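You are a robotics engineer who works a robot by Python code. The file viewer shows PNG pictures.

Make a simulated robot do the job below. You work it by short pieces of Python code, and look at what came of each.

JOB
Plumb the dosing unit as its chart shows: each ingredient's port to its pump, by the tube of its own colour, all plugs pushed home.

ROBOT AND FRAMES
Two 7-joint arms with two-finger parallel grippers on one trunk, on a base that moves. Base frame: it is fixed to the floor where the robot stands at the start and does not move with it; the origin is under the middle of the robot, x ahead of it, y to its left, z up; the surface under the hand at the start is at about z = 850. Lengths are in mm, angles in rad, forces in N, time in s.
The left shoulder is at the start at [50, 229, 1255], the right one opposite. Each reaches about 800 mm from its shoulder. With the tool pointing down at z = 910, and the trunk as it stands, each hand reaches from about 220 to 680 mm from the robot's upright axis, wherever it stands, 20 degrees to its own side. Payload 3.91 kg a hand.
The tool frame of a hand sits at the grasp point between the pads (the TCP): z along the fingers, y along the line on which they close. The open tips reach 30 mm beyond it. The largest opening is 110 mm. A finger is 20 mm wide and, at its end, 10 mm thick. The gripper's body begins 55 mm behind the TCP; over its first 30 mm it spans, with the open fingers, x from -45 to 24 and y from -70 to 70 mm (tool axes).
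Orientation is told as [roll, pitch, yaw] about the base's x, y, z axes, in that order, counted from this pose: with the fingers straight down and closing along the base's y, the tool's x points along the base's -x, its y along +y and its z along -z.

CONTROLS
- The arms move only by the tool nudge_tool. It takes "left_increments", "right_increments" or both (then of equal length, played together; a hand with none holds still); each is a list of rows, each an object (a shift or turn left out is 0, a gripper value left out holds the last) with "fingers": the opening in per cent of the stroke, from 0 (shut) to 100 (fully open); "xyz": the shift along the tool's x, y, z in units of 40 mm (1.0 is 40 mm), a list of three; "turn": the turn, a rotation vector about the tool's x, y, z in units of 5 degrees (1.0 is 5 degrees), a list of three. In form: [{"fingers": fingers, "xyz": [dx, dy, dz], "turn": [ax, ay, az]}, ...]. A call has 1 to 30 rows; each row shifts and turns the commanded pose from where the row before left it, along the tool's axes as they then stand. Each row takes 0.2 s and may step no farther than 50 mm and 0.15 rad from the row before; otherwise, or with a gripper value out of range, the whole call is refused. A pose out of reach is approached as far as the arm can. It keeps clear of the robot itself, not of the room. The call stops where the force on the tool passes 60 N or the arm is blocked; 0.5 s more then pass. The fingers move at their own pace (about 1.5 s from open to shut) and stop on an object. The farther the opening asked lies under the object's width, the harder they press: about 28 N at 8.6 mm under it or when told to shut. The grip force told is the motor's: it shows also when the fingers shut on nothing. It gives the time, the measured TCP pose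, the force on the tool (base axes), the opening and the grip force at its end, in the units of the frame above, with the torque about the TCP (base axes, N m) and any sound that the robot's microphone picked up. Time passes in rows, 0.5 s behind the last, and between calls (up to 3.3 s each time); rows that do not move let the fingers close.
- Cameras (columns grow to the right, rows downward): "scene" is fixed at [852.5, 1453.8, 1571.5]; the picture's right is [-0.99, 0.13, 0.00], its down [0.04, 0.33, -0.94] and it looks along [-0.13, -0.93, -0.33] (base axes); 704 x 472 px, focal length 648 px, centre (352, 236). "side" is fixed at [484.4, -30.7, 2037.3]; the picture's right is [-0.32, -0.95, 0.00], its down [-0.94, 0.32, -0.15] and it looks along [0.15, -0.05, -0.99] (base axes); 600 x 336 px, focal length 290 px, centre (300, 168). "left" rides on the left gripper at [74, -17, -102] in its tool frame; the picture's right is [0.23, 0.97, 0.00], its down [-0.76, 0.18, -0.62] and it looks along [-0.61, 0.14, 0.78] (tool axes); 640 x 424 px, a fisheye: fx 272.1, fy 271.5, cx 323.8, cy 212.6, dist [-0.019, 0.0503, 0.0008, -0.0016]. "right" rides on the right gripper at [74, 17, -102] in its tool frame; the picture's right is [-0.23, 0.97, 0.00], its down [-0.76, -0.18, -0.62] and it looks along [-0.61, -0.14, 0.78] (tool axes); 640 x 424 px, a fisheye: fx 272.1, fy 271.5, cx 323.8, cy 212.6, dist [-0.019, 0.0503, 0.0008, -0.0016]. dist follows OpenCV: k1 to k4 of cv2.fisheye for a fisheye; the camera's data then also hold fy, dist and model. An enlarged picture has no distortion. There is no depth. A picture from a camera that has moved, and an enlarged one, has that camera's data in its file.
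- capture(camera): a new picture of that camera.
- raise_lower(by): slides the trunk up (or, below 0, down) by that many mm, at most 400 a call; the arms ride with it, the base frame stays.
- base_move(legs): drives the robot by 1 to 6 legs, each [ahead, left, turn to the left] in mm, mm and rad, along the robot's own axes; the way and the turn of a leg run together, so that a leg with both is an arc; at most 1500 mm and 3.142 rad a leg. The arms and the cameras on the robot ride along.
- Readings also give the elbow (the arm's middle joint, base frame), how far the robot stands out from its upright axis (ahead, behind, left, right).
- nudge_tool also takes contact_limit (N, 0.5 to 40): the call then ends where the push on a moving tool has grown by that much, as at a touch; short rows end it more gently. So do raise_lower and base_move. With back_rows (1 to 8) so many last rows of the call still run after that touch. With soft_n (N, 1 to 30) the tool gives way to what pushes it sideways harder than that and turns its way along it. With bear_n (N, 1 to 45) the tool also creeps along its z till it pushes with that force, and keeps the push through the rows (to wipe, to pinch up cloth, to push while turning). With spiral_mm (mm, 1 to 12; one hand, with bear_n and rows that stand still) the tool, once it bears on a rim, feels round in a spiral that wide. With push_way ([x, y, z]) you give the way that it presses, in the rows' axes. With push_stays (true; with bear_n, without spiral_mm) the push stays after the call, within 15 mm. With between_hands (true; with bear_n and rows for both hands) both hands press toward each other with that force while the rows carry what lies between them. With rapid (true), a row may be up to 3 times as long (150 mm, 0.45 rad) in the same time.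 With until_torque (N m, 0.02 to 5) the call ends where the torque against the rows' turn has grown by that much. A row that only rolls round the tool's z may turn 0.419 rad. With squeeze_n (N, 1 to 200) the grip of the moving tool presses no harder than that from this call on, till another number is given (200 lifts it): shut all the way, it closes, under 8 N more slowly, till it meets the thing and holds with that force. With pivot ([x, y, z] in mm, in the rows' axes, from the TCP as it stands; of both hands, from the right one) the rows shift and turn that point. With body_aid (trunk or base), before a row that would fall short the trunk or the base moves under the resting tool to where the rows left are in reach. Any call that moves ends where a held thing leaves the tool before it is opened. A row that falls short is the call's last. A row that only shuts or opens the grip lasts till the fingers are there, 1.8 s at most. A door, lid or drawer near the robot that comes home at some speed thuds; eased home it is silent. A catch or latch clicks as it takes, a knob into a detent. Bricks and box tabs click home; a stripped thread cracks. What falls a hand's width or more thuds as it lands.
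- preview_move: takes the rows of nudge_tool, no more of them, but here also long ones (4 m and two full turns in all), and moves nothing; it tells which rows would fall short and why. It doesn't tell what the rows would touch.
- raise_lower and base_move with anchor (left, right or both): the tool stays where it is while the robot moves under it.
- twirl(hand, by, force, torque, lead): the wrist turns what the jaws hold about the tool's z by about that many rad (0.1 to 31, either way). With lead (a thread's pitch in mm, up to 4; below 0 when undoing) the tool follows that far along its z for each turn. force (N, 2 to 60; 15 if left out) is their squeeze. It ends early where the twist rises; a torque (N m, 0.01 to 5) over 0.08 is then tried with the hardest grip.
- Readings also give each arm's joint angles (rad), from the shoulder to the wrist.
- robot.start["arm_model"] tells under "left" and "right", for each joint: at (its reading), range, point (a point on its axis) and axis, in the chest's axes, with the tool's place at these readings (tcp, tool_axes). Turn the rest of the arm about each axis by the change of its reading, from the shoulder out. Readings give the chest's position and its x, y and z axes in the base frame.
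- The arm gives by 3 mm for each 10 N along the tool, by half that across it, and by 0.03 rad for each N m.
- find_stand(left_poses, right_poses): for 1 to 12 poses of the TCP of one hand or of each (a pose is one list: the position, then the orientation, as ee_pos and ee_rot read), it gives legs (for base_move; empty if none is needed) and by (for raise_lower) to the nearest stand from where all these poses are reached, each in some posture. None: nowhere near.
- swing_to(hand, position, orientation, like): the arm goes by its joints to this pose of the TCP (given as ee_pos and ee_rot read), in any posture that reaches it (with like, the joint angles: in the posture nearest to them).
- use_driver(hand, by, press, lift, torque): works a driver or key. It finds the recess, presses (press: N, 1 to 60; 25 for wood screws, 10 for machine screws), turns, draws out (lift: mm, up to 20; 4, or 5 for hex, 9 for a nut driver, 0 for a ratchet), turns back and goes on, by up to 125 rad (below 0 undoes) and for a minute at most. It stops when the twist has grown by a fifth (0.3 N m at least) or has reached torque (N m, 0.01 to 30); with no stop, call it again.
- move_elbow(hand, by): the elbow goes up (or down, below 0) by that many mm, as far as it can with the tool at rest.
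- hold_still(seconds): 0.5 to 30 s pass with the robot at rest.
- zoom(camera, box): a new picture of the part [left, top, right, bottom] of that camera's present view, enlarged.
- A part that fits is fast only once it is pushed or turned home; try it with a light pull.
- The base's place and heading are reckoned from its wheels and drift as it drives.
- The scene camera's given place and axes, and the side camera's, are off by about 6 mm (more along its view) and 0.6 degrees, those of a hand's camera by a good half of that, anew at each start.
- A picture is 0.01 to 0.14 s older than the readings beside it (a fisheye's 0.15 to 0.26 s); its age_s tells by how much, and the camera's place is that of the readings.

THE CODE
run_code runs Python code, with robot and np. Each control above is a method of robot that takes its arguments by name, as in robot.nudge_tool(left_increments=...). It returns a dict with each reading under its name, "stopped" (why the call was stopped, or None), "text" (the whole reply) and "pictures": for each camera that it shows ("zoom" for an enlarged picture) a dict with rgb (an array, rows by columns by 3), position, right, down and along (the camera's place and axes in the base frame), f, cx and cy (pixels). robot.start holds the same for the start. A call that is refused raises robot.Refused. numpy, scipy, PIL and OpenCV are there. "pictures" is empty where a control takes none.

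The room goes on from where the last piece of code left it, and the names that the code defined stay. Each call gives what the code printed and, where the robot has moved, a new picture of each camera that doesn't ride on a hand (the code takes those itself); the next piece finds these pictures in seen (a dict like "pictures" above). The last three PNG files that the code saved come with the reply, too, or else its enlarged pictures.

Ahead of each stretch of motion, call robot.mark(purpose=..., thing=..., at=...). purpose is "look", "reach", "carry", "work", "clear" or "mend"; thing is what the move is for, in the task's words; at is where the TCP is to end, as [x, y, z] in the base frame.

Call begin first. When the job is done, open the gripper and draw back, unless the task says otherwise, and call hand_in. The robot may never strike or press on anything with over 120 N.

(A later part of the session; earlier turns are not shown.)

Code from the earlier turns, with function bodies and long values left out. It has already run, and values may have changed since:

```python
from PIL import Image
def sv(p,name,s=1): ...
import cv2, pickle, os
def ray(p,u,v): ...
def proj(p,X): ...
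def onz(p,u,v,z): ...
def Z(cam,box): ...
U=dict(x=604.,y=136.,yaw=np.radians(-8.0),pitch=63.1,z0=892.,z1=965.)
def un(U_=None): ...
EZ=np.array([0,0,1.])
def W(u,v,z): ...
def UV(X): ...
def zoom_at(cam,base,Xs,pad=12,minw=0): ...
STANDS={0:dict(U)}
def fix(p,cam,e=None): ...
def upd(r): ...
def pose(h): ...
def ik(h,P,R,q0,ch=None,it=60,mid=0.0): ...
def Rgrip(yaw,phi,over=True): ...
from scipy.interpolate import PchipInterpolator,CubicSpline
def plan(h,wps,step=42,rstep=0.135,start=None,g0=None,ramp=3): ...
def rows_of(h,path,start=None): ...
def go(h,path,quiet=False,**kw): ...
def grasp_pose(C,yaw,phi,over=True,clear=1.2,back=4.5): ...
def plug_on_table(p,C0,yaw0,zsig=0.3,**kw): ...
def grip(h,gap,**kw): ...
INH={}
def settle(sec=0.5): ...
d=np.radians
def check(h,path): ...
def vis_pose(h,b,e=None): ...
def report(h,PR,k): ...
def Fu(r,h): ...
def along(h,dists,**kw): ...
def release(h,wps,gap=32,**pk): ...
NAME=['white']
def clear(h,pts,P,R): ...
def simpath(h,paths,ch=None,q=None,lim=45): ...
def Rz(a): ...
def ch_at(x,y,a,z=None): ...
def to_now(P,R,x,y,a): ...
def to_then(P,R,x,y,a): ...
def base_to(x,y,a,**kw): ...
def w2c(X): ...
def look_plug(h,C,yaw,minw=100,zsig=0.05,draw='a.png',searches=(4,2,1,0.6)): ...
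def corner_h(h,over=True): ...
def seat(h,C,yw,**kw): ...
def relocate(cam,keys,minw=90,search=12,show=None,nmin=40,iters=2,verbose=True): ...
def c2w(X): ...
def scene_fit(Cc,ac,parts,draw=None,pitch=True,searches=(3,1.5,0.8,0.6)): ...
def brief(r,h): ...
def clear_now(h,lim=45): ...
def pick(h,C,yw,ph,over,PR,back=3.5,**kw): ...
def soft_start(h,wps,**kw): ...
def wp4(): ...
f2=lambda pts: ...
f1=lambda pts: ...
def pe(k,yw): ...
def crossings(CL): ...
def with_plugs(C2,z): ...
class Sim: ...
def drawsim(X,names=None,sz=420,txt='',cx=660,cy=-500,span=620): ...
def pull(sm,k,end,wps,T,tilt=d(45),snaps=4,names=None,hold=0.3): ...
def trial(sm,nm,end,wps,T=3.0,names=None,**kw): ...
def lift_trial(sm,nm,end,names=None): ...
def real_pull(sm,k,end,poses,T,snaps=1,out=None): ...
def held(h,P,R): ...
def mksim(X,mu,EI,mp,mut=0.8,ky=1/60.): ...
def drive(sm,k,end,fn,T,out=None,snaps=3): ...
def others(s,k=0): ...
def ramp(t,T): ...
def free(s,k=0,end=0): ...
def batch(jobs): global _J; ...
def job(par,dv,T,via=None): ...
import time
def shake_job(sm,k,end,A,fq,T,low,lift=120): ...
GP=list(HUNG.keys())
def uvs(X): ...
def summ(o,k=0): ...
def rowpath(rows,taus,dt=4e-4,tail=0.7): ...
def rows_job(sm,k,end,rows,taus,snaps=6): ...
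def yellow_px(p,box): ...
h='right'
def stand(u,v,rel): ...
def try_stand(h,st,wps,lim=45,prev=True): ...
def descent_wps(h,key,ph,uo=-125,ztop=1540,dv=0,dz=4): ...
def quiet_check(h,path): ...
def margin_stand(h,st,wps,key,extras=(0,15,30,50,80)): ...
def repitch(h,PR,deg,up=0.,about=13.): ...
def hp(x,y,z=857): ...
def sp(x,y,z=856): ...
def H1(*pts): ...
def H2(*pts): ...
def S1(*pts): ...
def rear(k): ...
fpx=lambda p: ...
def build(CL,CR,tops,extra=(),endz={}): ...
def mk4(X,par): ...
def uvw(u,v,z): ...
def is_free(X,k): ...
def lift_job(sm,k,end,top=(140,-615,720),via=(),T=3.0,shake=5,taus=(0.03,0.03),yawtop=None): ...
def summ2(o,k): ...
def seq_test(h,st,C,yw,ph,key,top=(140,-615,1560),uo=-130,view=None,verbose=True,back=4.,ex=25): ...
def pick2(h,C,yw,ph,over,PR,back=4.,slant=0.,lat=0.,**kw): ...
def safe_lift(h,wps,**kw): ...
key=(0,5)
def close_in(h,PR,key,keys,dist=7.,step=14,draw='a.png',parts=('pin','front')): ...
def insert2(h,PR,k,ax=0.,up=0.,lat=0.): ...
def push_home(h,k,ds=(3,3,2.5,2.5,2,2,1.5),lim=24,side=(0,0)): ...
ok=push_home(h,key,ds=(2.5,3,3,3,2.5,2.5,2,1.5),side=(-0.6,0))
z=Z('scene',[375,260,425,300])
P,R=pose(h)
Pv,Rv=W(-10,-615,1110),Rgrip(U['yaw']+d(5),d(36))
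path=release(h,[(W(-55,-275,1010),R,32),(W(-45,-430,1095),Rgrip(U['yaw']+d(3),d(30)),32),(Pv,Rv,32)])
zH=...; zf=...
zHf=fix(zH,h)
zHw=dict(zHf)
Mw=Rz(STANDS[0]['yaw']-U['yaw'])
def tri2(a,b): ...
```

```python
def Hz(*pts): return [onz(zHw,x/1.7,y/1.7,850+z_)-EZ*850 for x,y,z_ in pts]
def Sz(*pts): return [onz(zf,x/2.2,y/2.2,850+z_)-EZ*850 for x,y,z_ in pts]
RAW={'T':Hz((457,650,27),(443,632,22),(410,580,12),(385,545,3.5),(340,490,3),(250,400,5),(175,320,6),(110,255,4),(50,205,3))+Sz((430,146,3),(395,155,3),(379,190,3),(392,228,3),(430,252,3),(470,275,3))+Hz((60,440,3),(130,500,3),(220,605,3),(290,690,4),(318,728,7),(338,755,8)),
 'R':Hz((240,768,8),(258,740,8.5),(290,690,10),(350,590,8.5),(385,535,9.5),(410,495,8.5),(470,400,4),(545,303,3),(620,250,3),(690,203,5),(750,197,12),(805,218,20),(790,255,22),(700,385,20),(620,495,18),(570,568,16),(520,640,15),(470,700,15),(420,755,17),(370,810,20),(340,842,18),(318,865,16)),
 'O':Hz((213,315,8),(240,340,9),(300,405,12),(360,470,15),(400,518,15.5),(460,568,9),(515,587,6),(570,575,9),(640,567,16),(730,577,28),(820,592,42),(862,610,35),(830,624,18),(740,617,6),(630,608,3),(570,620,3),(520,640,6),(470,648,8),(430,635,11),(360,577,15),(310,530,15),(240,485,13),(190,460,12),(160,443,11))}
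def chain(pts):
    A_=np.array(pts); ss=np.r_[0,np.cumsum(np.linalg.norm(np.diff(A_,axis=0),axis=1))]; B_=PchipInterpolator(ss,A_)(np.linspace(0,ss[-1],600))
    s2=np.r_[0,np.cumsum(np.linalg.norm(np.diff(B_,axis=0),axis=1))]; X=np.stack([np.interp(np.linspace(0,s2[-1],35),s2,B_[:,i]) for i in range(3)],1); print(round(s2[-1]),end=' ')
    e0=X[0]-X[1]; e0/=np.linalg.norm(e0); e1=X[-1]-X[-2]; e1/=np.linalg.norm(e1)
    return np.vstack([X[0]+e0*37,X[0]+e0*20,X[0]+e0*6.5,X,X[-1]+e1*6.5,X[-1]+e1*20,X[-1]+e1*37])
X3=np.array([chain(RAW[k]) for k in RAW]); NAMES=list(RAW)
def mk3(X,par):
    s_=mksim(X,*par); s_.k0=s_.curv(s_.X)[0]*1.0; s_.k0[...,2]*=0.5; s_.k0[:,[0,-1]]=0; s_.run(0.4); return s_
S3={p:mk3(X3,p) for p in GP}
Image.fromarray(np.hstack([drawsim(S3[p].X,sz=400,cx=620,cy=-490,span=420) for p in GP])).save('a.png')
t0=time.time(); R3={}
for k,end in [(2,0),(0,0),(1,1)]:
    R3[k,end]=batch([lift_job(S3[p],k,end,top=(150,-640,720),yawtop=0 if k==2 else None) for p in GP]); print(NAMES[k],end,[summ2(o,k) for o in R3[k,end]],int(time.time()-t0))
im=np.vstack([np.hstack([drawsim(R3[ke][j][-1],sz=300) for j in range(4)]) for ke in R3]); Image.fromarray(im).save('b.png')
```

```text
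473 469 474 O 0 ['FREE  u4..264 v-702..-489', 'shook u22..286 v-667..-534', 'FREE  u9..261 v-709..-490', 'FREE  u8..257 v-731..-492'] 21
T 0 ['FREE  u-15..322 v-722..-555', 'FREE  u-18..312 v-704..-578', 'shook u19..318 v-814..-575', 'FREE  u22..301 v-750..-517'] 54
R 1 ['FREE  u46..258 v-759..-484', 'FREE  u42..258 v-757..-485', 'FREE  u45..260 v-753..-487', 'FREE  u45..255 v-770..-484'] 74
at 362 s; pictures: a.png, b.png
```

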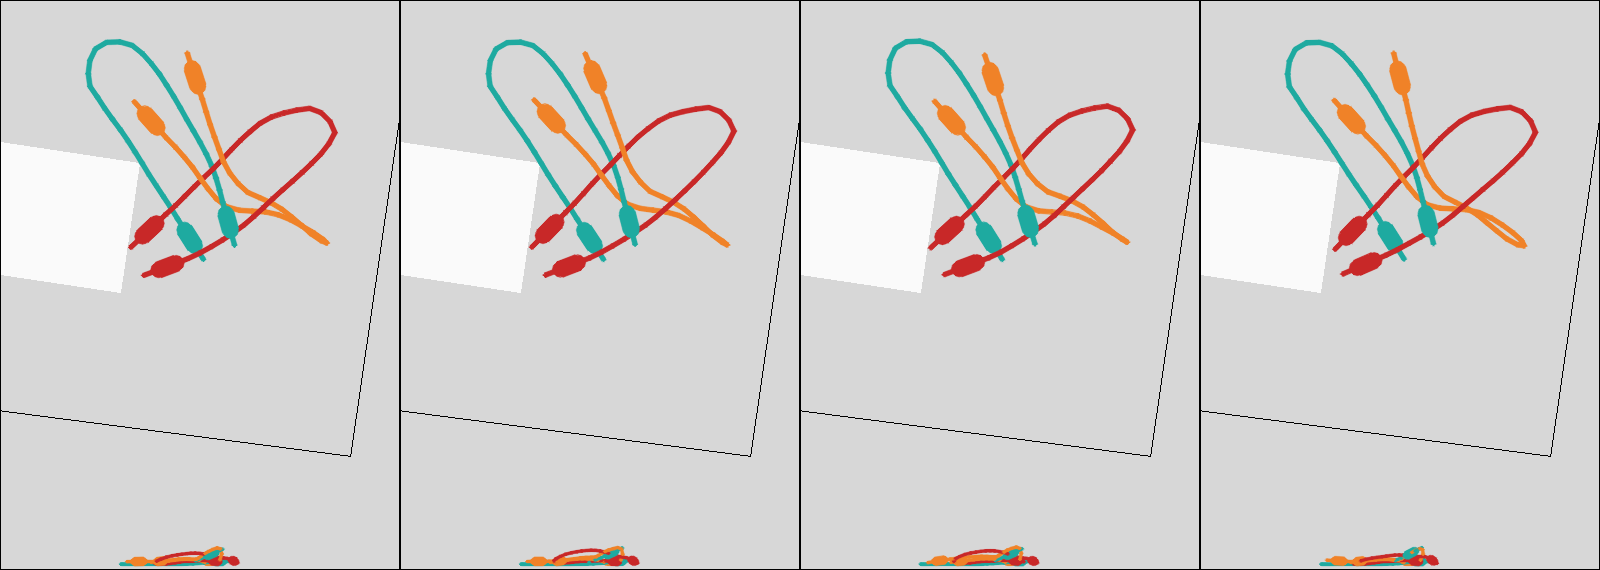

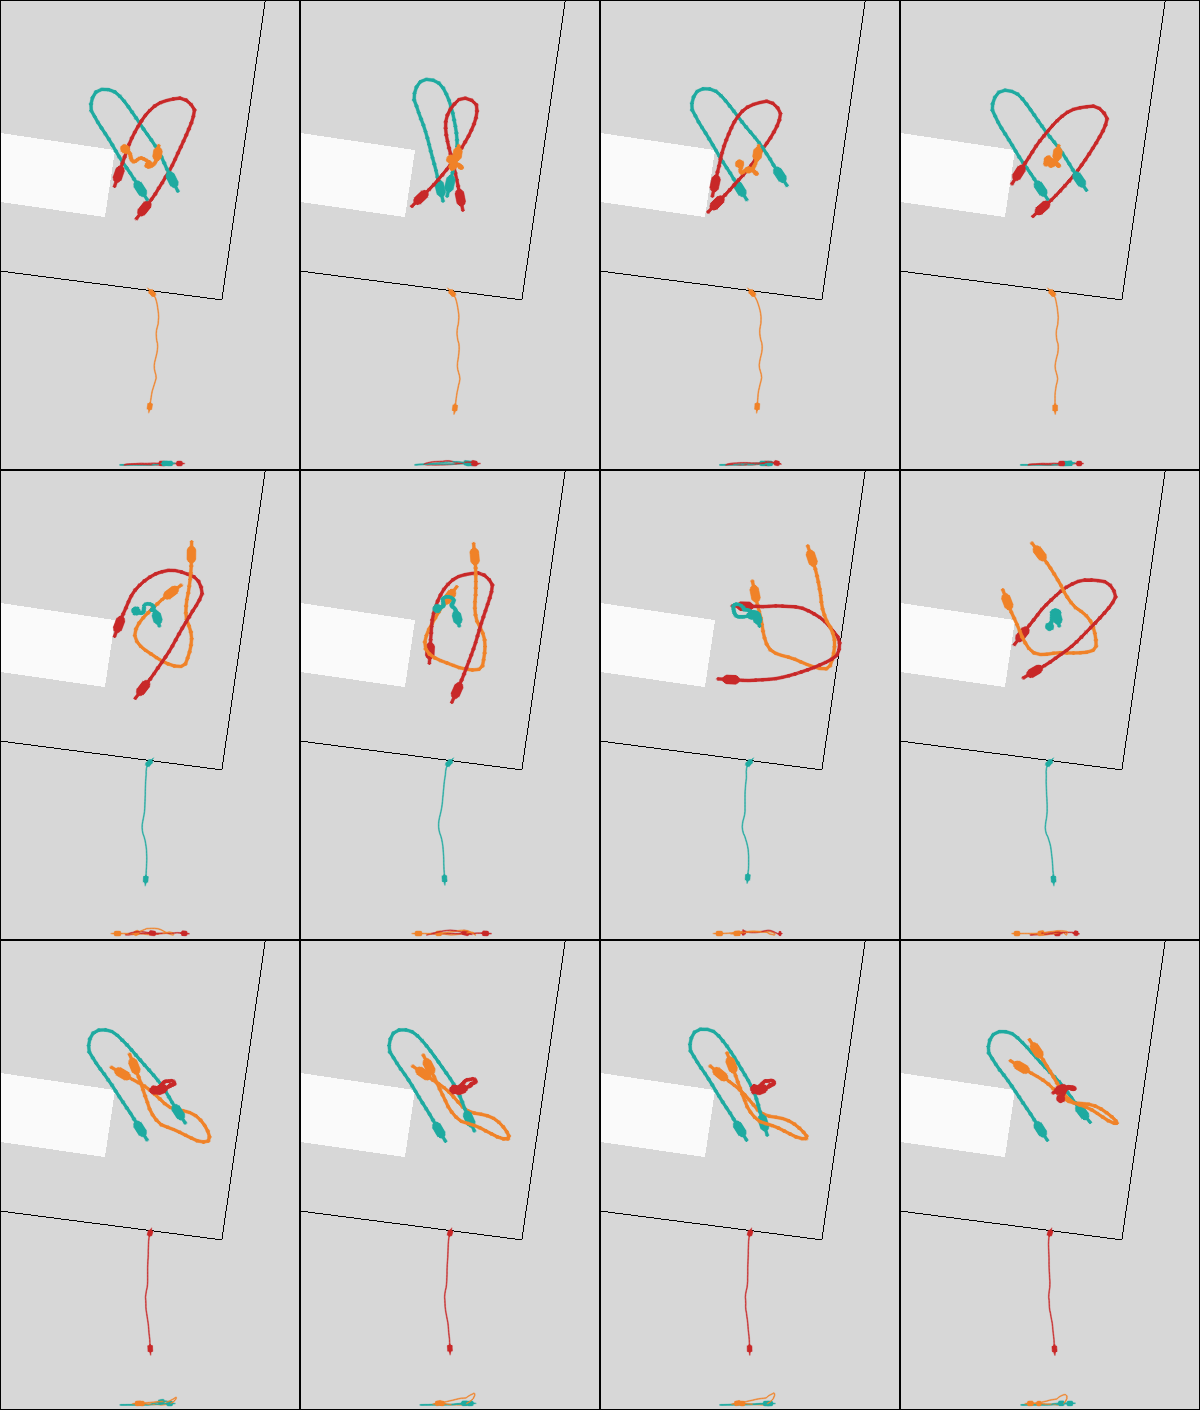

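```python
P,R=pose(h); Pw=c2w(P); Rw=Mw@R
def overlay(cam,base_,pts,cols,name,minw=60,s=2):
    z=zoom_at(cam,fix(base_,cam),np.array(pts),pad=10,minw=minw); zf_=fix(z,cam); im=cv2.resize(z['rgb'].astype(np.uint8),None,fx=s,fy=s,interpolation=cv2.INTER_CUBIC); im=(255*(im/255.)**0.7).astype(np.uint8)
    for q_,c_ in zip(proj(zf_,np.array(pts)),cols): cv2.circle(im,tuple(int(v) for v in q_*s),3,c_,-1)
    Image.fromarray(im).save(name)
pts=[];cols=[]
for y,c_ in((58,(255,0,0)),(70,(255,255,0))):
    for sy in(-1,1):
        for x in(-22,22):
            for z_ in(-55,-100): pts.append(Pw+Rw@[x,sy*y,z_]); cols.append(c_)
for y in(-16.3,16.3,-26.3,26.3):
    for x in(-10,10): pts.append(Pw+Rw@[x,y,30]); cols.append((0,255,0))
sb=robot.capture(camera='side')['pictures']['side']
overlay('side',sb,pts,cols,'a.png',s=2.2)
Co_,yo=plug_on_table(zHf,W(221,-579,858),U['yaw']+d(38),zsig=1.5,draw='b.png',searches=(4,2,1,0.6)); print(UV(Co_),np.degrees(yo-U['yaw']))
for ph_ in(22,24):
  for dy in(0,8):
    Pg,Rg=grasp_pose(Co_,yo+d(dy),d(ph_),True,clear=0,back=1.3); q,e,er,pts_=ik(h,Pg,Rg,[0.7,0.96,-0.58,0.92,-2.27,1.1,1.4],mid=0.15); print(ph_,dy,round(e,1),q,{'%s-%s'%k:int(v) for k,v in clear(h,pts_,Pg,Rg).items() if v<45})
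```

```text
plug [ 745.92 -464.58  849.86] yaw 33.3 inl 48 / 56
[ 228.32 -577.14  849.86] 41.62138700011991
22 0 0.2 [ 1.04  0.77 -0.97  0.3  -1.57  1.02 -0.92] {'wrist-unit': 41, 'body-unit': 21, 'finger-table': 0, 'finger-shelves': 29}
22 8 7.5 [ 1.03  0.78 -0.94  0.32 -1.56  1.06 -1.06] {'body-unit': 29, 'finger-table': 0, 'finger-shelves': 29}
24 0 0.1 [ 1.    0.81 -0.94  0.39 -1.56  1.   -0.9 ] {'wrist-unit': 41, 'body-unit': 21, 'finger-table': 0, 'finger-shelves': 29}
24 8 4.2 [ 1.05  0.75 -0.91  0.22 -1.54  1.06 -1.15] {'body-unit': 28, 'finger-table': 0, 'finger-shelves': 29}
at 362 s; pictures: a.png, b.png
```

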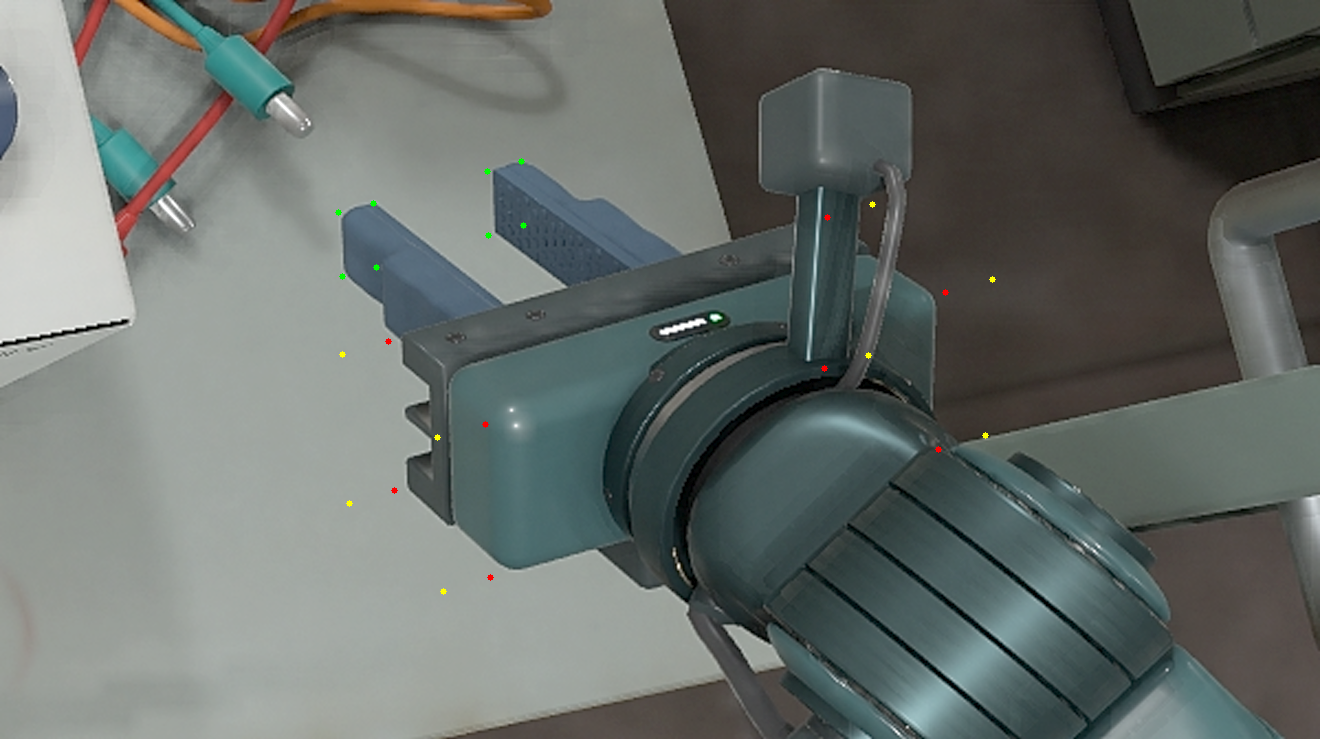

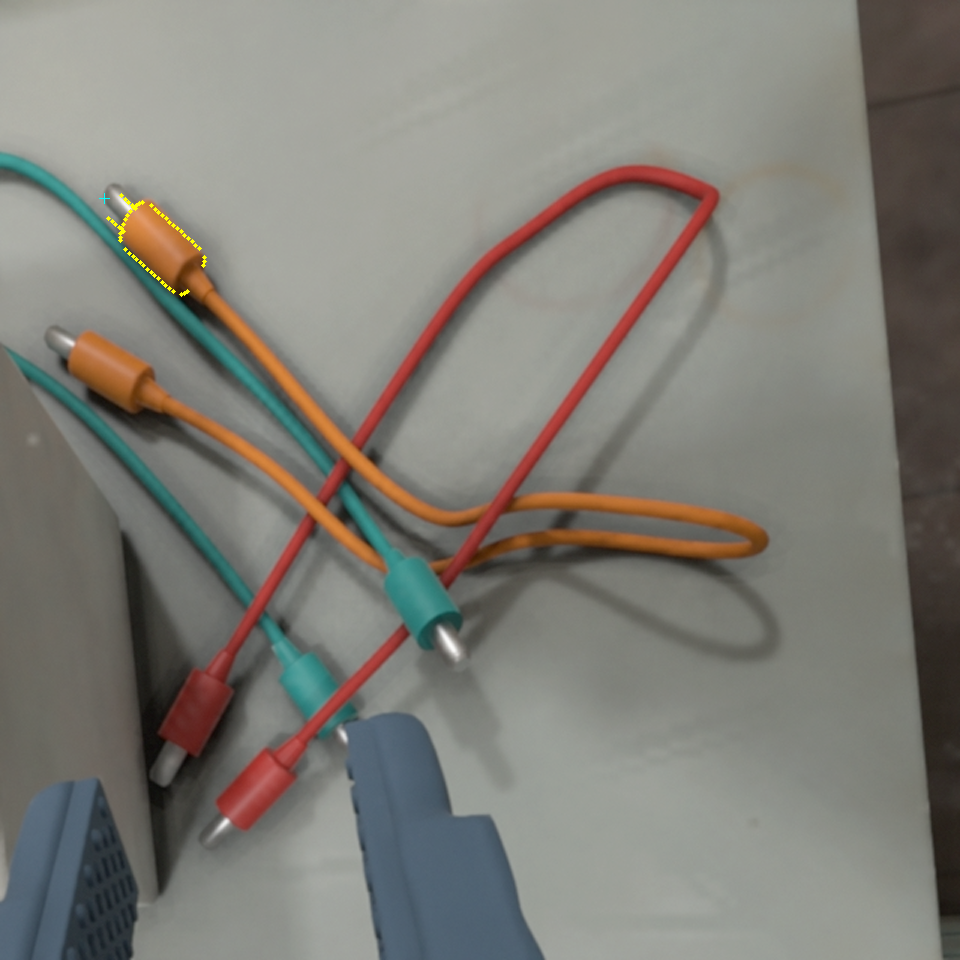

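```python
Co_,yo=W(222.5,-578.9,858),U['yaw']+d(37)
for u,v,rel in [(-500,-325,0.47),(-500,-350,0.5),(-480,-325,0.47),(-515,-340,0.6),(-490,-300,0.55),(-500,-280,0.55)]:
    st=stand(u,v,rel); r_=seq_test(h,st,Co_,yo,d(23),(0,4),verbose=False,back=-20,top=(150,-630,1565))
    Pg,Rg=grasp_pose(Co_,yo,d(23),True,clear=0,back=-20); s0=to_then(*pose(h),*st)
    print(u,v,rel,r_[0],r_[3][28:120]); simpath(h,[('pick',plan(h,[(Pg+EZ*130,Rg),(Pg,Rg)],start=s0))],ch_at(*st),lim=90)
```

```text
-500 -325 0.47 True 
pick 12 maxerr 0.0 end q [ 0.99  1.03 -1.32  0.84 -1.42  0.83 -0.5 ] margin [1.12 0.62 0.8  0.3  0.87 0.82 2.32] end elbow [ 406. -506. 1167.] 
    near: {'finger-table': 0, 'body-unit': 15, 'finger-shelves': 29, 'wrist-unit': 35, 'fore-unit': 44, 'finger-unit': 46, 'box-unit': 53, 'finger-caps': 56, 'elbow-door': 64, 'body-caps': 66, 'box-table': 67, 'fore-caps': 69, 'wrist-caps': 71, 'upper-door': 72, 'body-table': 73, 'fore-door': 80}
-500 -350 0.5 True 
pick 11 maxerr 0.0 end q [ 0.99  1.06 -1.34  0.92 -1.45  0.81 -0.41] margin [1.12 0.62 0.8  0.31 0.87 0.82 2.32] end elbow [ 409. -528. 1171.] 
    near: {'finger-table': 0, 'body-unit': 15, 'finger-shelves': 29, 'wrist-unit': 35, 'elbow-door': 42, 'fore-unit': 44, 'finger-unit': 45, 'upper-door': 50, 'box-unit': 53, 'fore-door': 58, 'finger-caps': 62, 'body-caps': 66, 'box-table': 67, 'wrist-caps': 71, 'fore-caps': 72, 'body-table': 73, 'elbow-handle': 86}
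-480 -325 0.47 True 
pick 11 maxerr 0.0 end q [ 0.97  1.11 -1.34  1.   -1.45  0.79 -0.41] margin [1.12 0.62 0.8  0.31 0.87 0.82 2.32] end elbow [ 411. -528. 1175.] 
    near: {'finger-table': 0, 'body-unit': 15, 'finger-shelves': 29, 'wrist-unit': 35, 'fore-unit': 44, 'finger-unit': 45, 'elbow-door': 52, 'box-unit': 53, 'upper-door': 60, 'finger-caps': 62, 'body-caps': 66, 'box-table': 67, 'fore-door': 68, 'wrist-caps': 71, 'fore-caps': 72, 'body-table': 73}
-515 -340 0.6 True 
pick 11 maxerr 0.0 end q [ 0.92  1.18 -1.32  0.89 -1.32  0.78 -0.5 ] margin [1.12 0.61 0.8  0.31 0.88 0.82 2.34] end elbow [ 412. -510. 1181.] 
    near: {'finger-table': 0, 'body-unit': 15, 'finger-shelves': 29, 'wrist-unit': 35, 'finger-caps': 37, 'finger-unit': 42, 'fore-unit': 44, 'box-unit': 53, 'elbow-door': 64, 'body-caps': 66, 'box-table': 67, 'fore-caps': 70, 'wrist-caps': 71, 'upper-door': 72, 'body-table': 73, 'fore-door': 80, 'box-caps': 86}
-490 -300 0.55 True 
pick 11 maxerr 0.0 end q [ 0.89  1.23 -1.33  0.96 -1.29  0.76 -0.54] margin [1.12 0.61 0.8  0.31 0.88 0.82 2.34] end elbow [ 414. -501. 1186.] 
    near: {'finger-table': 0, 'body-unit': 15, 'finger-shelves': 29, 'wrist-unit': 35, 'finger-caps': 36, 'fore-unit': 44, 'finger-unit': 45, 'box-unit': 53, 'body-caps': 66, 'box-table': 67, 'fore-caps': 70, 'wrist-caps': 71, 'body-table': 73, 'box-caps': 81, 'elbow-door': 84}
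-500 -280 0.55 True 
pick 11 maxerr 0.0 end q [ 0.9   1.2  -1.31  0.83 -1.22  0.8  -0.66] margin [1.12 0.61 0.8  0.31 0.88 0.82 2.34] end elbow [ 413. -473. 1181.] 
    near: {'finger-table': 0, 'body-unit': 15, 'finger-shelves': 29, 'wrist-unit': 35, 'finger-caps': 36, 'finger-unit': 43, 'fore-unit': 44, 'box-unit': 53, 'fore-caps': 65, 'body-caps': 66, 'box-table': 67, 'wrist-caps': 71, 'body-table': 73, 'box-caps': 79}
at 362 s; pictures: scene, side
```

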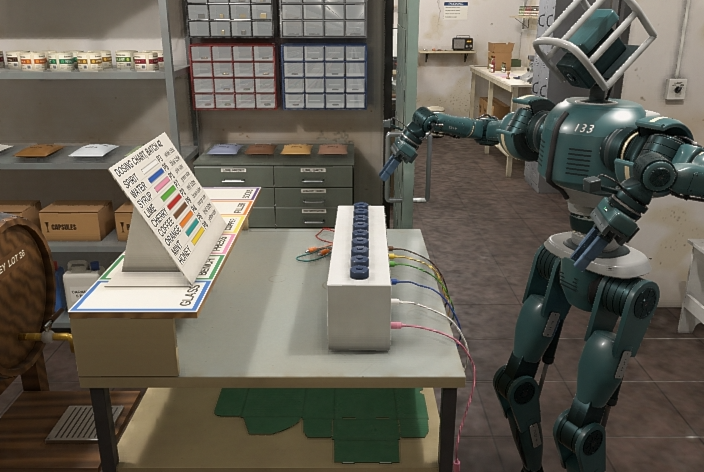

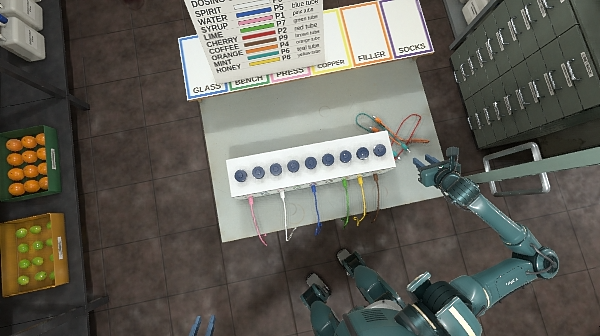

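```python
st=stand(-496,-302,0.47); ph=d(23.5); NAME[0]='orange'; key=(0,4)
r_=seq_test(h,st,Co_,yo,ph,key,verbose=False,back=1.3,top=(150,-630,1565)); print(r_); assert r_[0]
Pg,Rg=grasp_pose(Co_,yo,ph,True,clear=0,back=1.3); a_=np.array([np.cos(yo),np.sin(yo),0])
robot.mark(purpose='reach',thing='orange tube plug',at=[float(v) for v in Pg])
base_to(*st)
path=plan(h,[(W(135,-635,1040),Rgrip(U['yaw']+d(25),d(27)),3),(Pg-a_*22+EZ*48,Rg,3)],step=36)
simpath(h,[('hover',path)],lim=70)
if check(h,path):
    go(h,path); settle(); clear_now(h,70)
    b=robot.capture(camera=h)['pictures'][h]; zO=zoom_at(h,fix(b,h),np.array([Co_+a_*70,Co_-a_*20]),pad=20,minw=130); sv(zO,'b.png',1.6); PR=vis_pose(h,b); zOf=fix(zO,h)
```

```text
(True, 4, 7, 'every row is in reach')
base [67.6, -87.0, 0.327] stop None t 363.2 stands out [408.0, 295.0, 601.0, 577.0] L [310.8, 363.2, 1131.6] R [551.8, -449.2, 1106.7]
  > stops so far: 1
hover 10 maxerr 0.0 end q [ 1.01  1.32 -1.36  1.16 -1.38  0.83 -0.44] margin [1.12 0.58 0.8  0.29 0.88 0.82 2.34] end elbow [ 366. -542. 1210.] 
    near: {'body-unit': 21, 'wrist-unit': 39, 'finger-unit': 42, 'finger-table': 47, 'finger-caps': 56, 'body-caps': 63, 'box-unit': 69}
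preview 10 rows: every row is in reach
 t 365.6 stop None pos [714.0, -479.3, 929.9] rot [-0.001, 0.409, -2.642] F [-0.9, 1.1, 0.9] gap 2.7 
  q [1.583, 1.281, -2.152, 1.152, -1.082, 0.688, -0.518] elbow [384.1, -531.5, 1250.1] chest z 1257.6
  err [1.65 1.3  0.49] [ 0.3  1.5 -1.3]
  clearance {'body-unit': 23, 'wrist-unit': 38, 'finger-unit': 41, 'finger-table': 48, 'body-caps': 62, 'box-unit': 67}
at 366 s; pictures: scene, side, b.png
```

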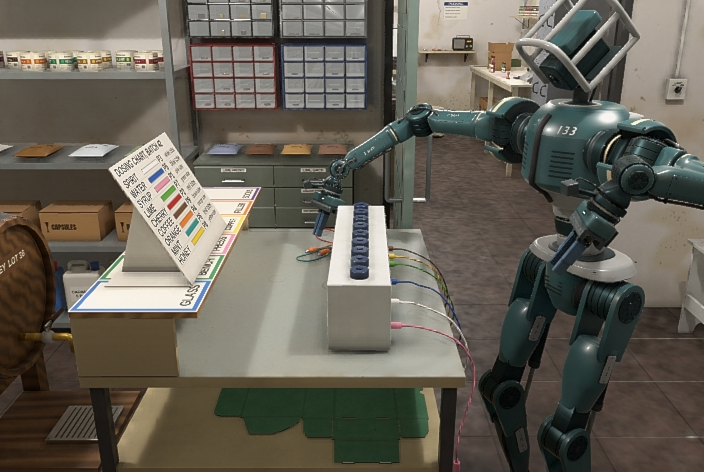

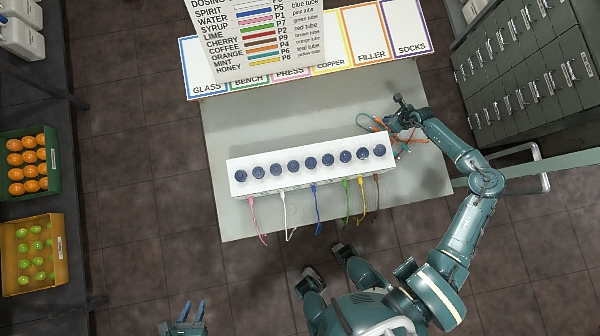

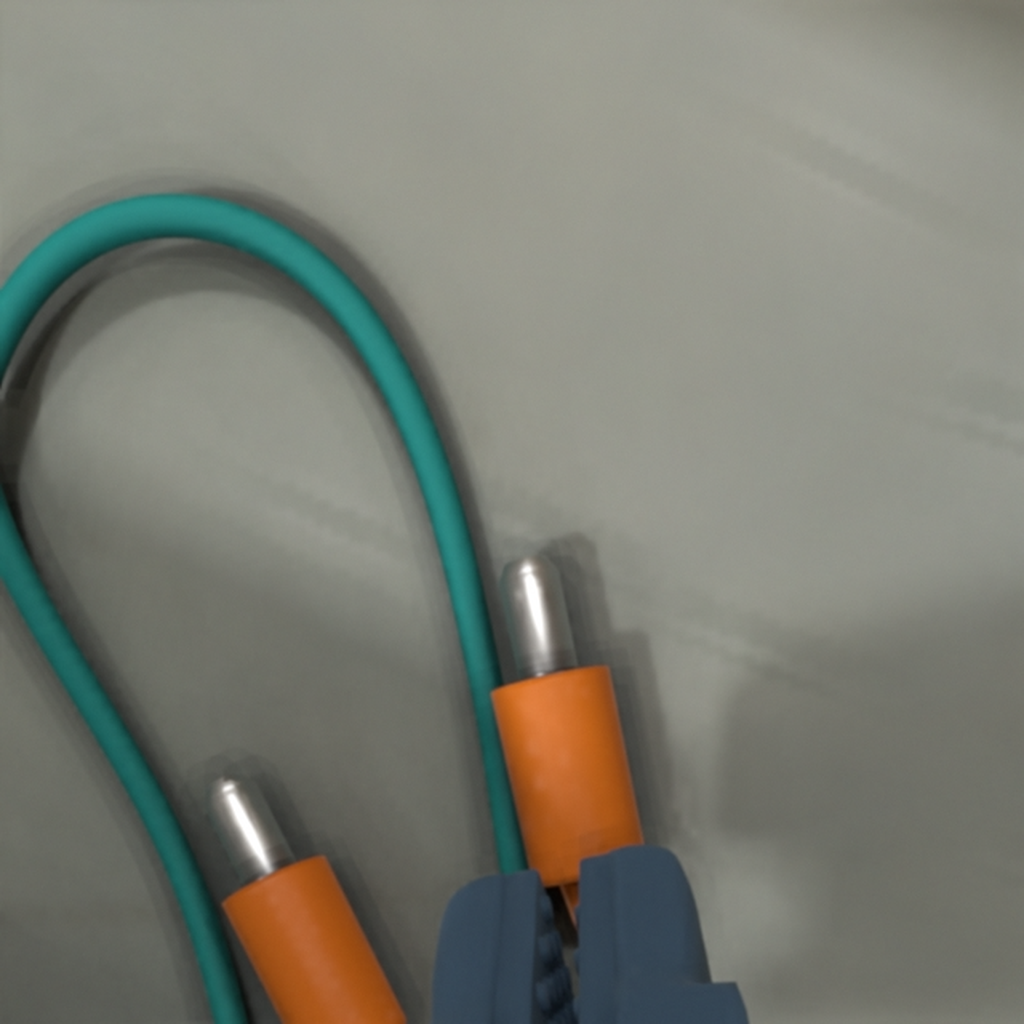

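```python
C0=onz(zOf,568/1.6,776/1.6,858); T0=onz(zOf,530/1.6,562/1.6,858); y0=np.arctan2(*(T0-C0)[1::-1]); a0=np.array([np.cos(y0),np.sin(y0),0]); l0=np.cross(EZ,a0)
C,yw=plug_on_table(zOf,C0,y0,zsig=0.05,draw='a.png',searches=(1.2,0.8,0.6),mask=lambda P_,L:(P_-C0)@l0<5.5 and (P_-C0)@a0>-7)
print(C-C0,np.degrees(yw-y0),UV(C),np.degrees(yw-U['yaw']))
a_=np.array([np.cos(yw),np.sin(yw),0]); l_=np.cross(EZ,a_)
for px in [(480,680),(458,570),(428,452),(402,384)]:
    X=onz(zOf,px[0]/1.6,px[1]/1.6,855); print(round((X-C)@a_,1),round((X-C)@l_,1))
Pg,Rg=grasp_pose(C,yw,ph,True,clear=0,back=1.3)
def at(al,la,z): return Pg+a_*al+l_*la+EZ*z
p1=plan(h,[(at(30,-7,30),Rg,2.7),(at(44,-7,14),Rg,2.7),(at(44,-7,1.8),Rg,2.7)],start=PR,step=20,ramp=2)
p2=[(at(44,-5.5,1.6),Rg,23),(at(43,-2.5,1.6),Rg,23),(at(41,0,1.6),Rg,23),(at(36,0,1.6),Rg,23)]+[(at(x,0,1.6),Rg,23) for x in (28,20,12,6,2,0.5)]
path=p1+p2; simpath(h,[('spread',path)],lim=40)
if abs(yw-y0)<0.06 and np.linalg.norm(C-C0)<2.5 and check(h,path):
    r=upd(robot.nudge_tool(right_increments=rows_of(h,path,PR))); brief(r,h); settle(); print('corner',corner_h(h)); clear_now(h,40)
    b=robot.capture(camera=h)['pictures'][h]; zO=zoom_at(h,fix(b,h),np.array([C+a_*40,C-a_*20]),pad=20,minw=150); sv(zO,'b.png',1.5); PR=vis_pose(h,b); zOf=fix(zO,h)
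```

```text
plug [ 739.31 -465.86  857.91] yaw 28.2 inl 31 / 62
[-0.34 -0.3  -0.09] 1.5043929414440098 [ 221.96 -579.35  857.91] 36.523196578510195
15.1 9.5
29.2 9.3
43.9 9.9
52.4 11.3
spread 16 maxerr 0.0 end q [ 0.89  1.16 -1.24  0.97 -1.4   0.8  -0.51] margin [1.6  1.29 0.71 0.64 1.46 1.16 2.36] end elbow [ 388. -514. 1174.] 
    near: {'finger-table': 1, 'body-unit': 14, 'finger-shelves': 31, 'wrist-unit': 34}
preview 16 rows: every row is in reach
 t 369.6 stop None pos [731.3, -468.9, 883.2] rot [0.003, 0.414, -2.642] F [0.1, 0.1, 0.7] gap 22.9 
  q [1.374, 1.148, -2.059, 0.979, -0.942, 0.618, -0.628] elbow [410.4, -507.1, 1219.8] chest z 1257.6
corner 1.9020008492854004
  clearance {'finger-table': 1, 'body-unit': 13, 'finger-shelves': 31, 'wrist-unit': 33}
at 370 s; pictures: scene, side, a.png, b.png
```

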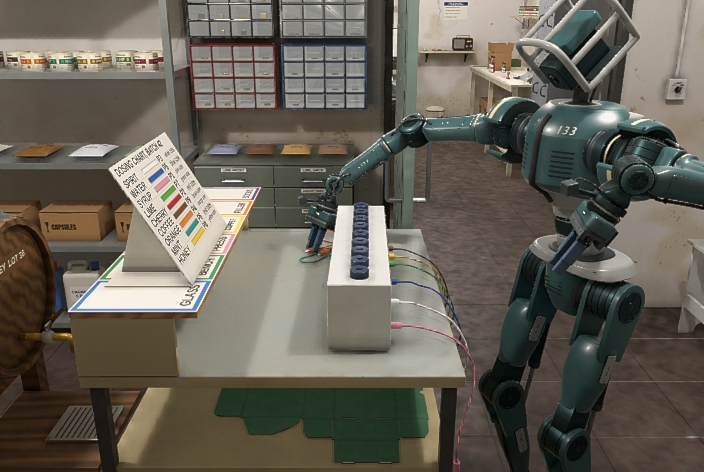

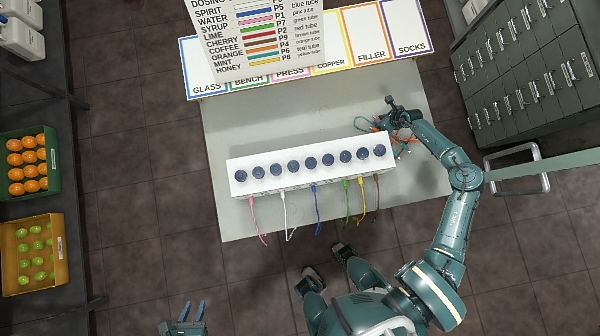

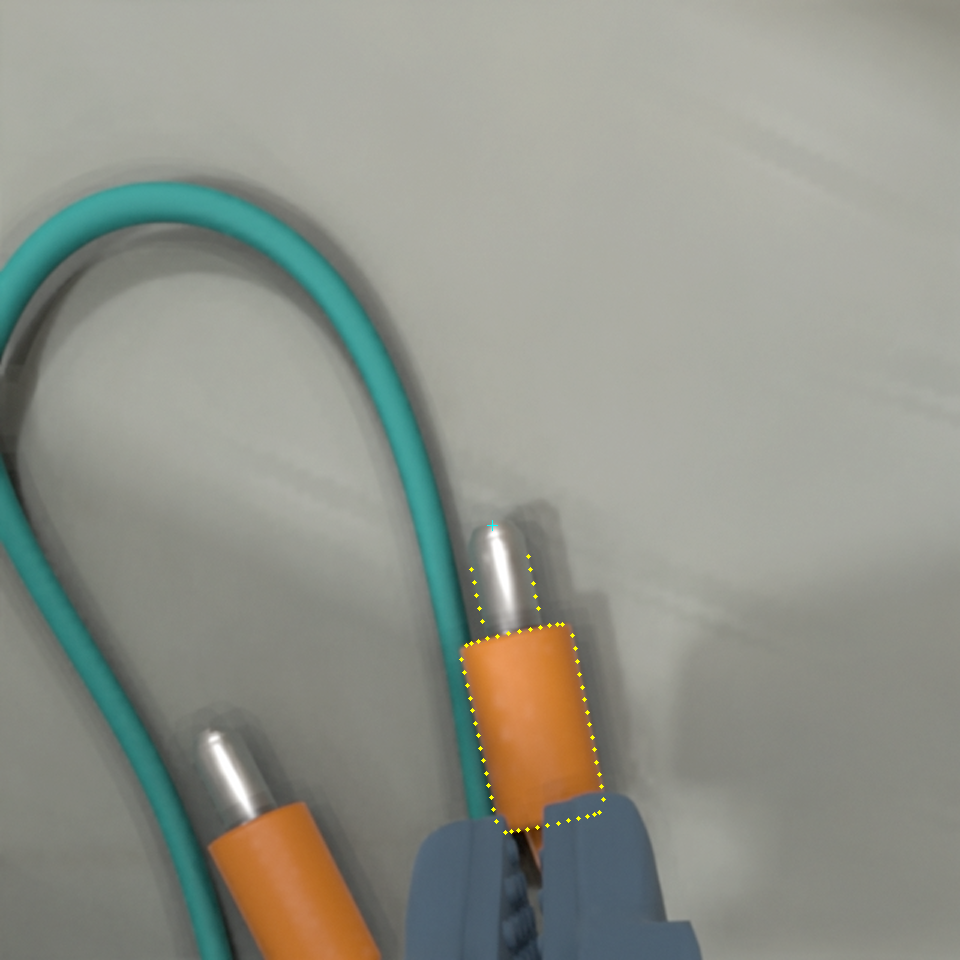

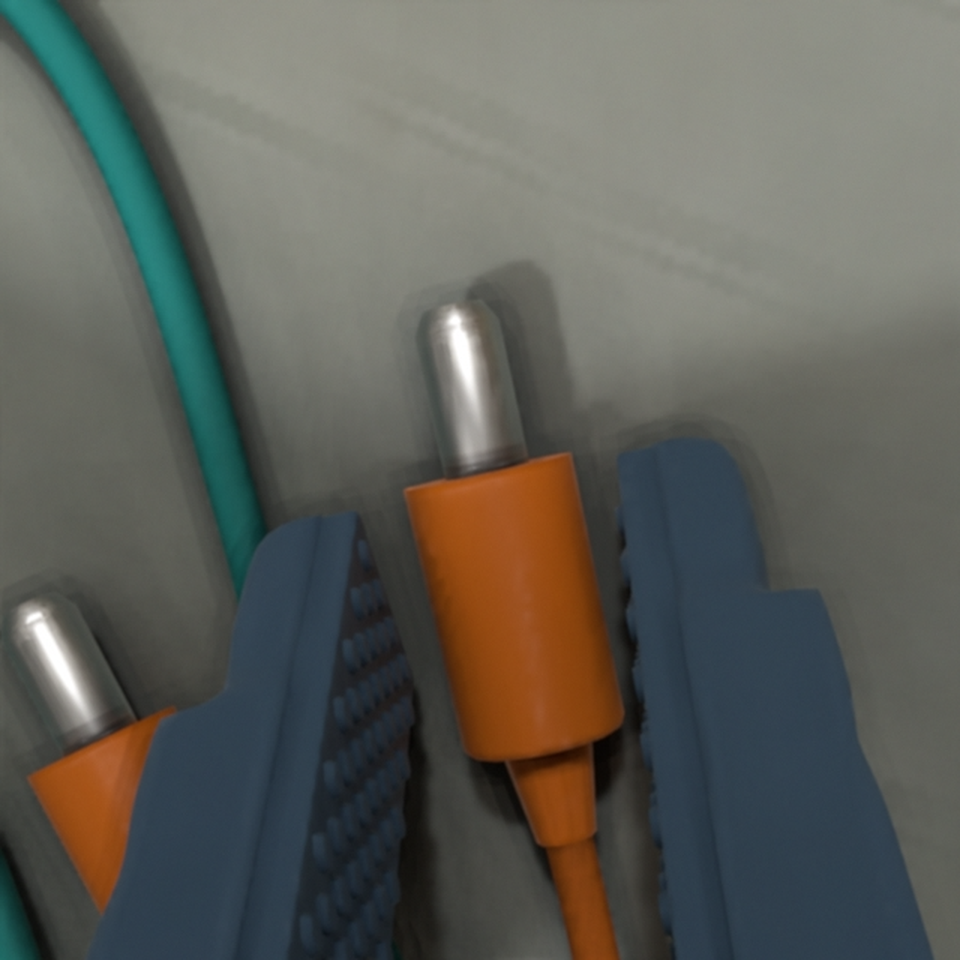

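```python
C,yw=plug_on_table(zOf,C,yw,zsig=0.05,draw='b.png',searches=(2.5,1.2,0.6))
Pg,Rg=grasp_pose(C,yw,ph,True,clear=0,back=1.3); print('to go',Rz(-yw)@(Pg-PR[0]))
path=[(Pg+EZ*dz,Rg,None) for dz in (1.0,0,-1,-2,-3)]
r=upd(robot.nudge_tool(right_increments=rows_of(h,path,PR),contact_limit=3)); print('touch',bool(r['stopped']),'corner %.1f'%corner_h(h),r['right_wrist_force'])
grip(h,0); seat(h,C,yw)
def lift_off(h):
    P,R=pose(h); r=go(h,[(P+EZ*dz,R,None) for dz in (1.5,4,8,14,20)],quiet=True); print('gap',r[h+'_finger_gap'],r['stopped']); return not r['stopped'] and r[h+'_finger_gap']>13
Ptop=W(150,-635,1565)
if INH[h][0][2]<26.6:
    robot.mark(purpose='carry',thing='orange tube out of the heap',at=[float(v) for v in Ptop]); print(lift_off(h))
    z3=Z('scene',[290,222,340,262]); sv(z3,'z3.png',1.3)
```

```text
plug [ 740.56 -465.66  855.07] yaw 28.7 inl 56 / 56
to go [-0.1   0.26 -2.38]
touch True corner 1.0 [-0.4, 0.1, 0.2]
 t 372.2 stop None pos [731.3, -468.4, 882.5] rot [-0.006, 0.405, -2.643] F [-0.3, 0.7, 0.5] gap 14.6 
  q [1.363, 1.138, -2.053, 0.962, -0.93, 0.63, -0.639] elbow [412.4, -505.5, 1219.0] chest z 1257.6
in hand [-1.25 -0.41 26.21] [0.92 0.01 0.39] d(ax,lat,down) [-0.25 -0.41  0.  ] pitch,yaw deg [0.   0.52] inl 23 / 56
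gap 14.6 None
True
at 374 s; pictures: scene, side, b.png, a.png, z3.png
```

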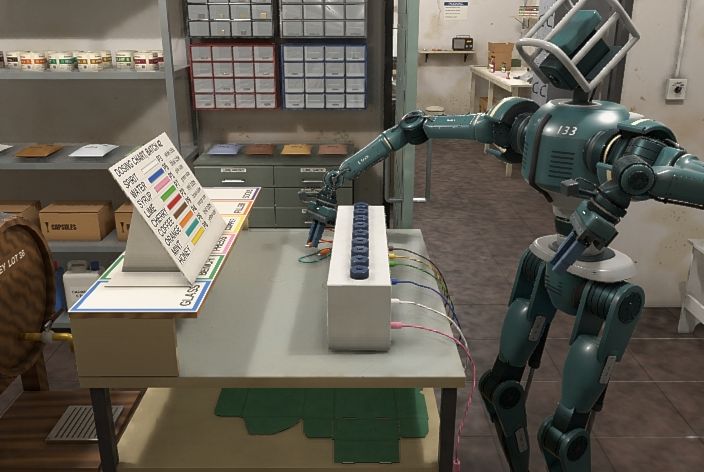

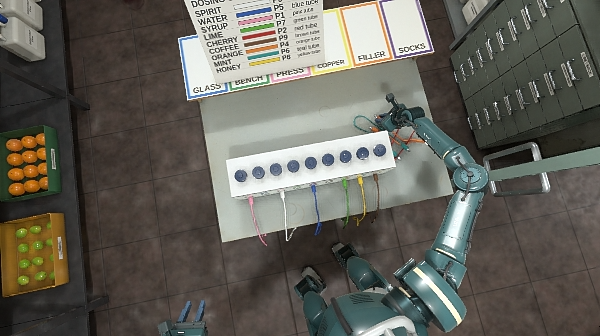

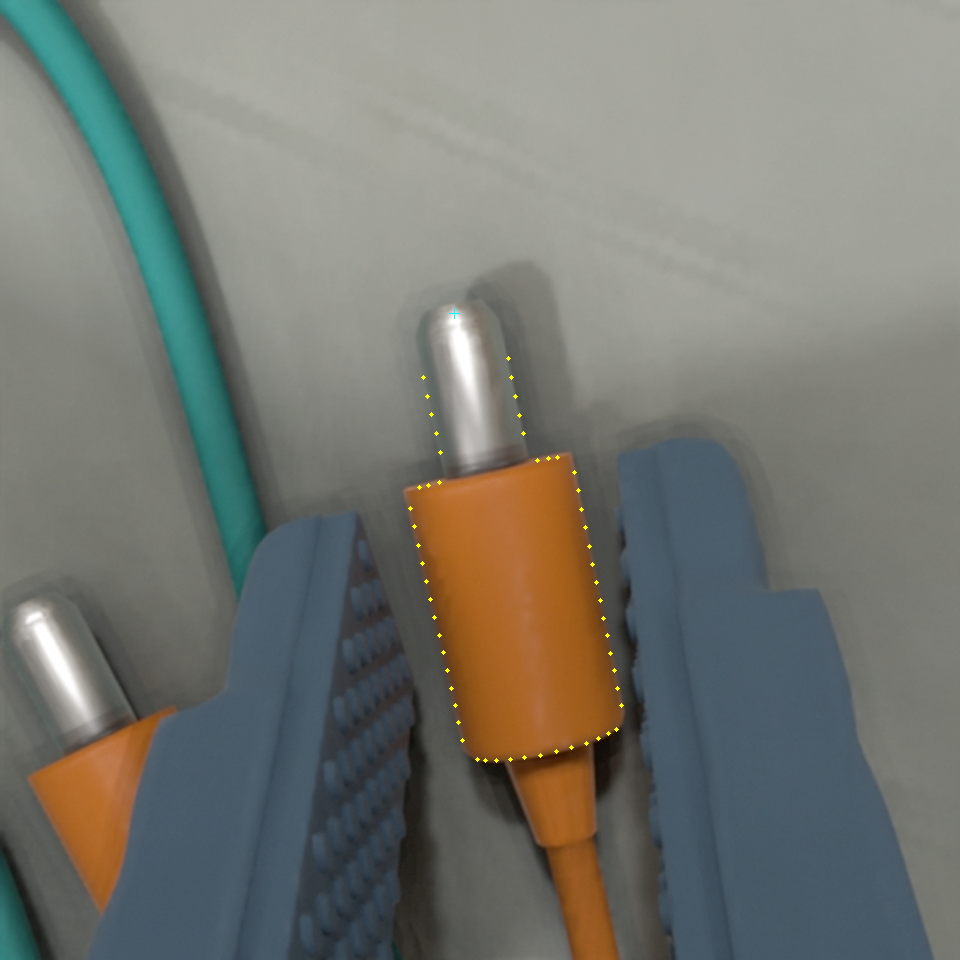

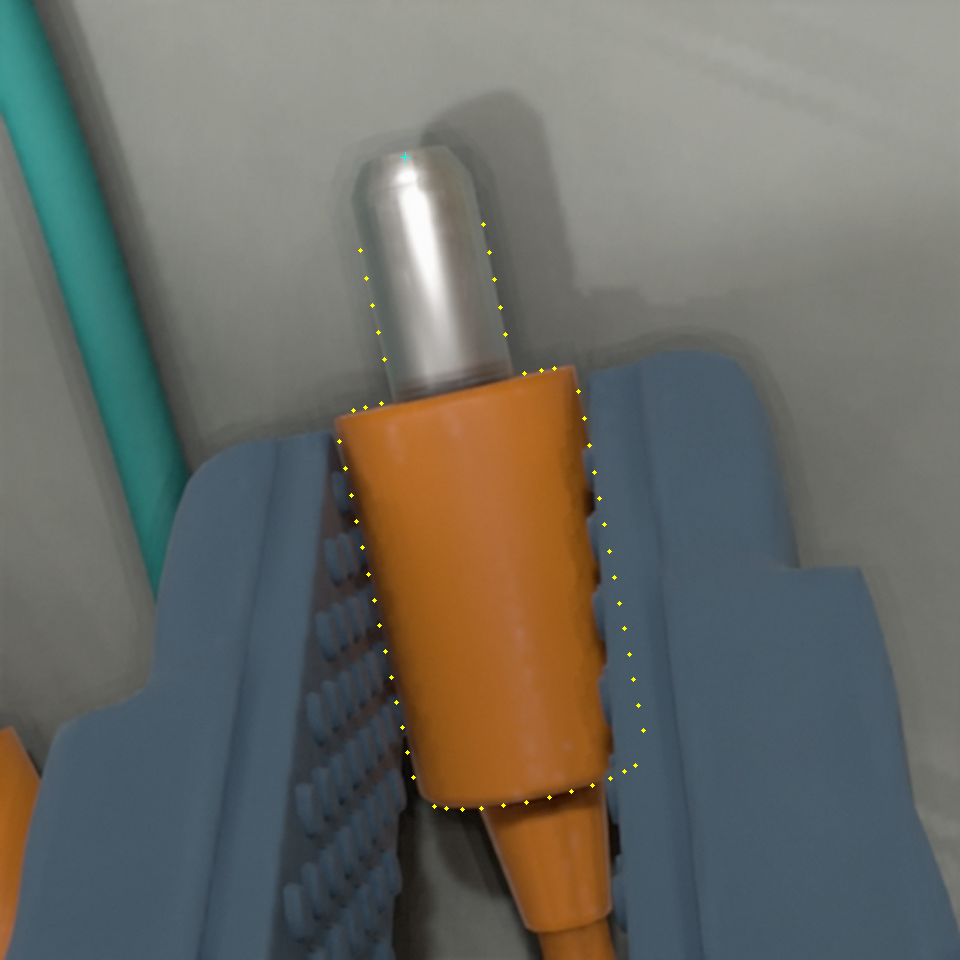

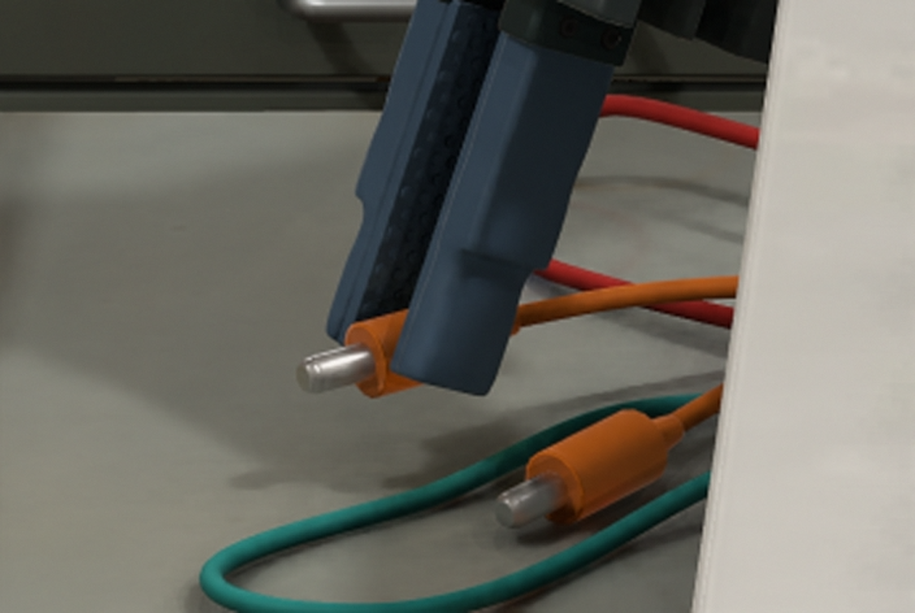

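```python
P,R=pose(h); Rtop=Rgrip(U['yaw']+d(5),d(70))
path=plan(h,[(P+EZ*90+(W(0,-8,0)-W(0,0,0)),R),(Ptop,Rtop)],step=42,ramp=4); simpath(h,[('lift',path)],lim=80)
if check(h,path):
    go(h,path); clear_now(h,70)
    z1=Z('scene',[280,115,410,275]); sv(z1,'z1.png',1.3)
    z2=Z('side',[340,70,460,210]); sv(z2,'z2.png',1.8)
```

```text
lift 19 maxerr 0.0 end q [ 2.33  1.2  -1.13  1.25 -2.09  1.56  0.17] margin [0.64 1.01 0.74 1.   0.77 0.44 2.48] end elbow [ 366. -527. 1354.] 
    near: {'body-unit': 14, 'finger-table': 29, 'wrist-unit': 34, 'finger-unit': 42, 'box-unit': 57, 'finger-shelves': 59, 'body-caps': 62, 'fore-unit': 67}
preview 19 rows: every row is in reach
 t 377.8 stop None pos [658.1, -508.3, 1566.0] rot [0.003, 1.225, 3.086] F [0.5, 0.2, -1.6] gap 14.6 
  q [2.574, 1.22, -1.482, 1.269, -1.969, 1.484, 0.22] elbow [345.2, -536.5, 1364.3] chest z 1257.6
  err [-1.99  2.27  1.  ] [-1.2 -3.2 -1.2]
  clearance {}
at 378 s; pictures: scene, side, z1.png, z2.png
```

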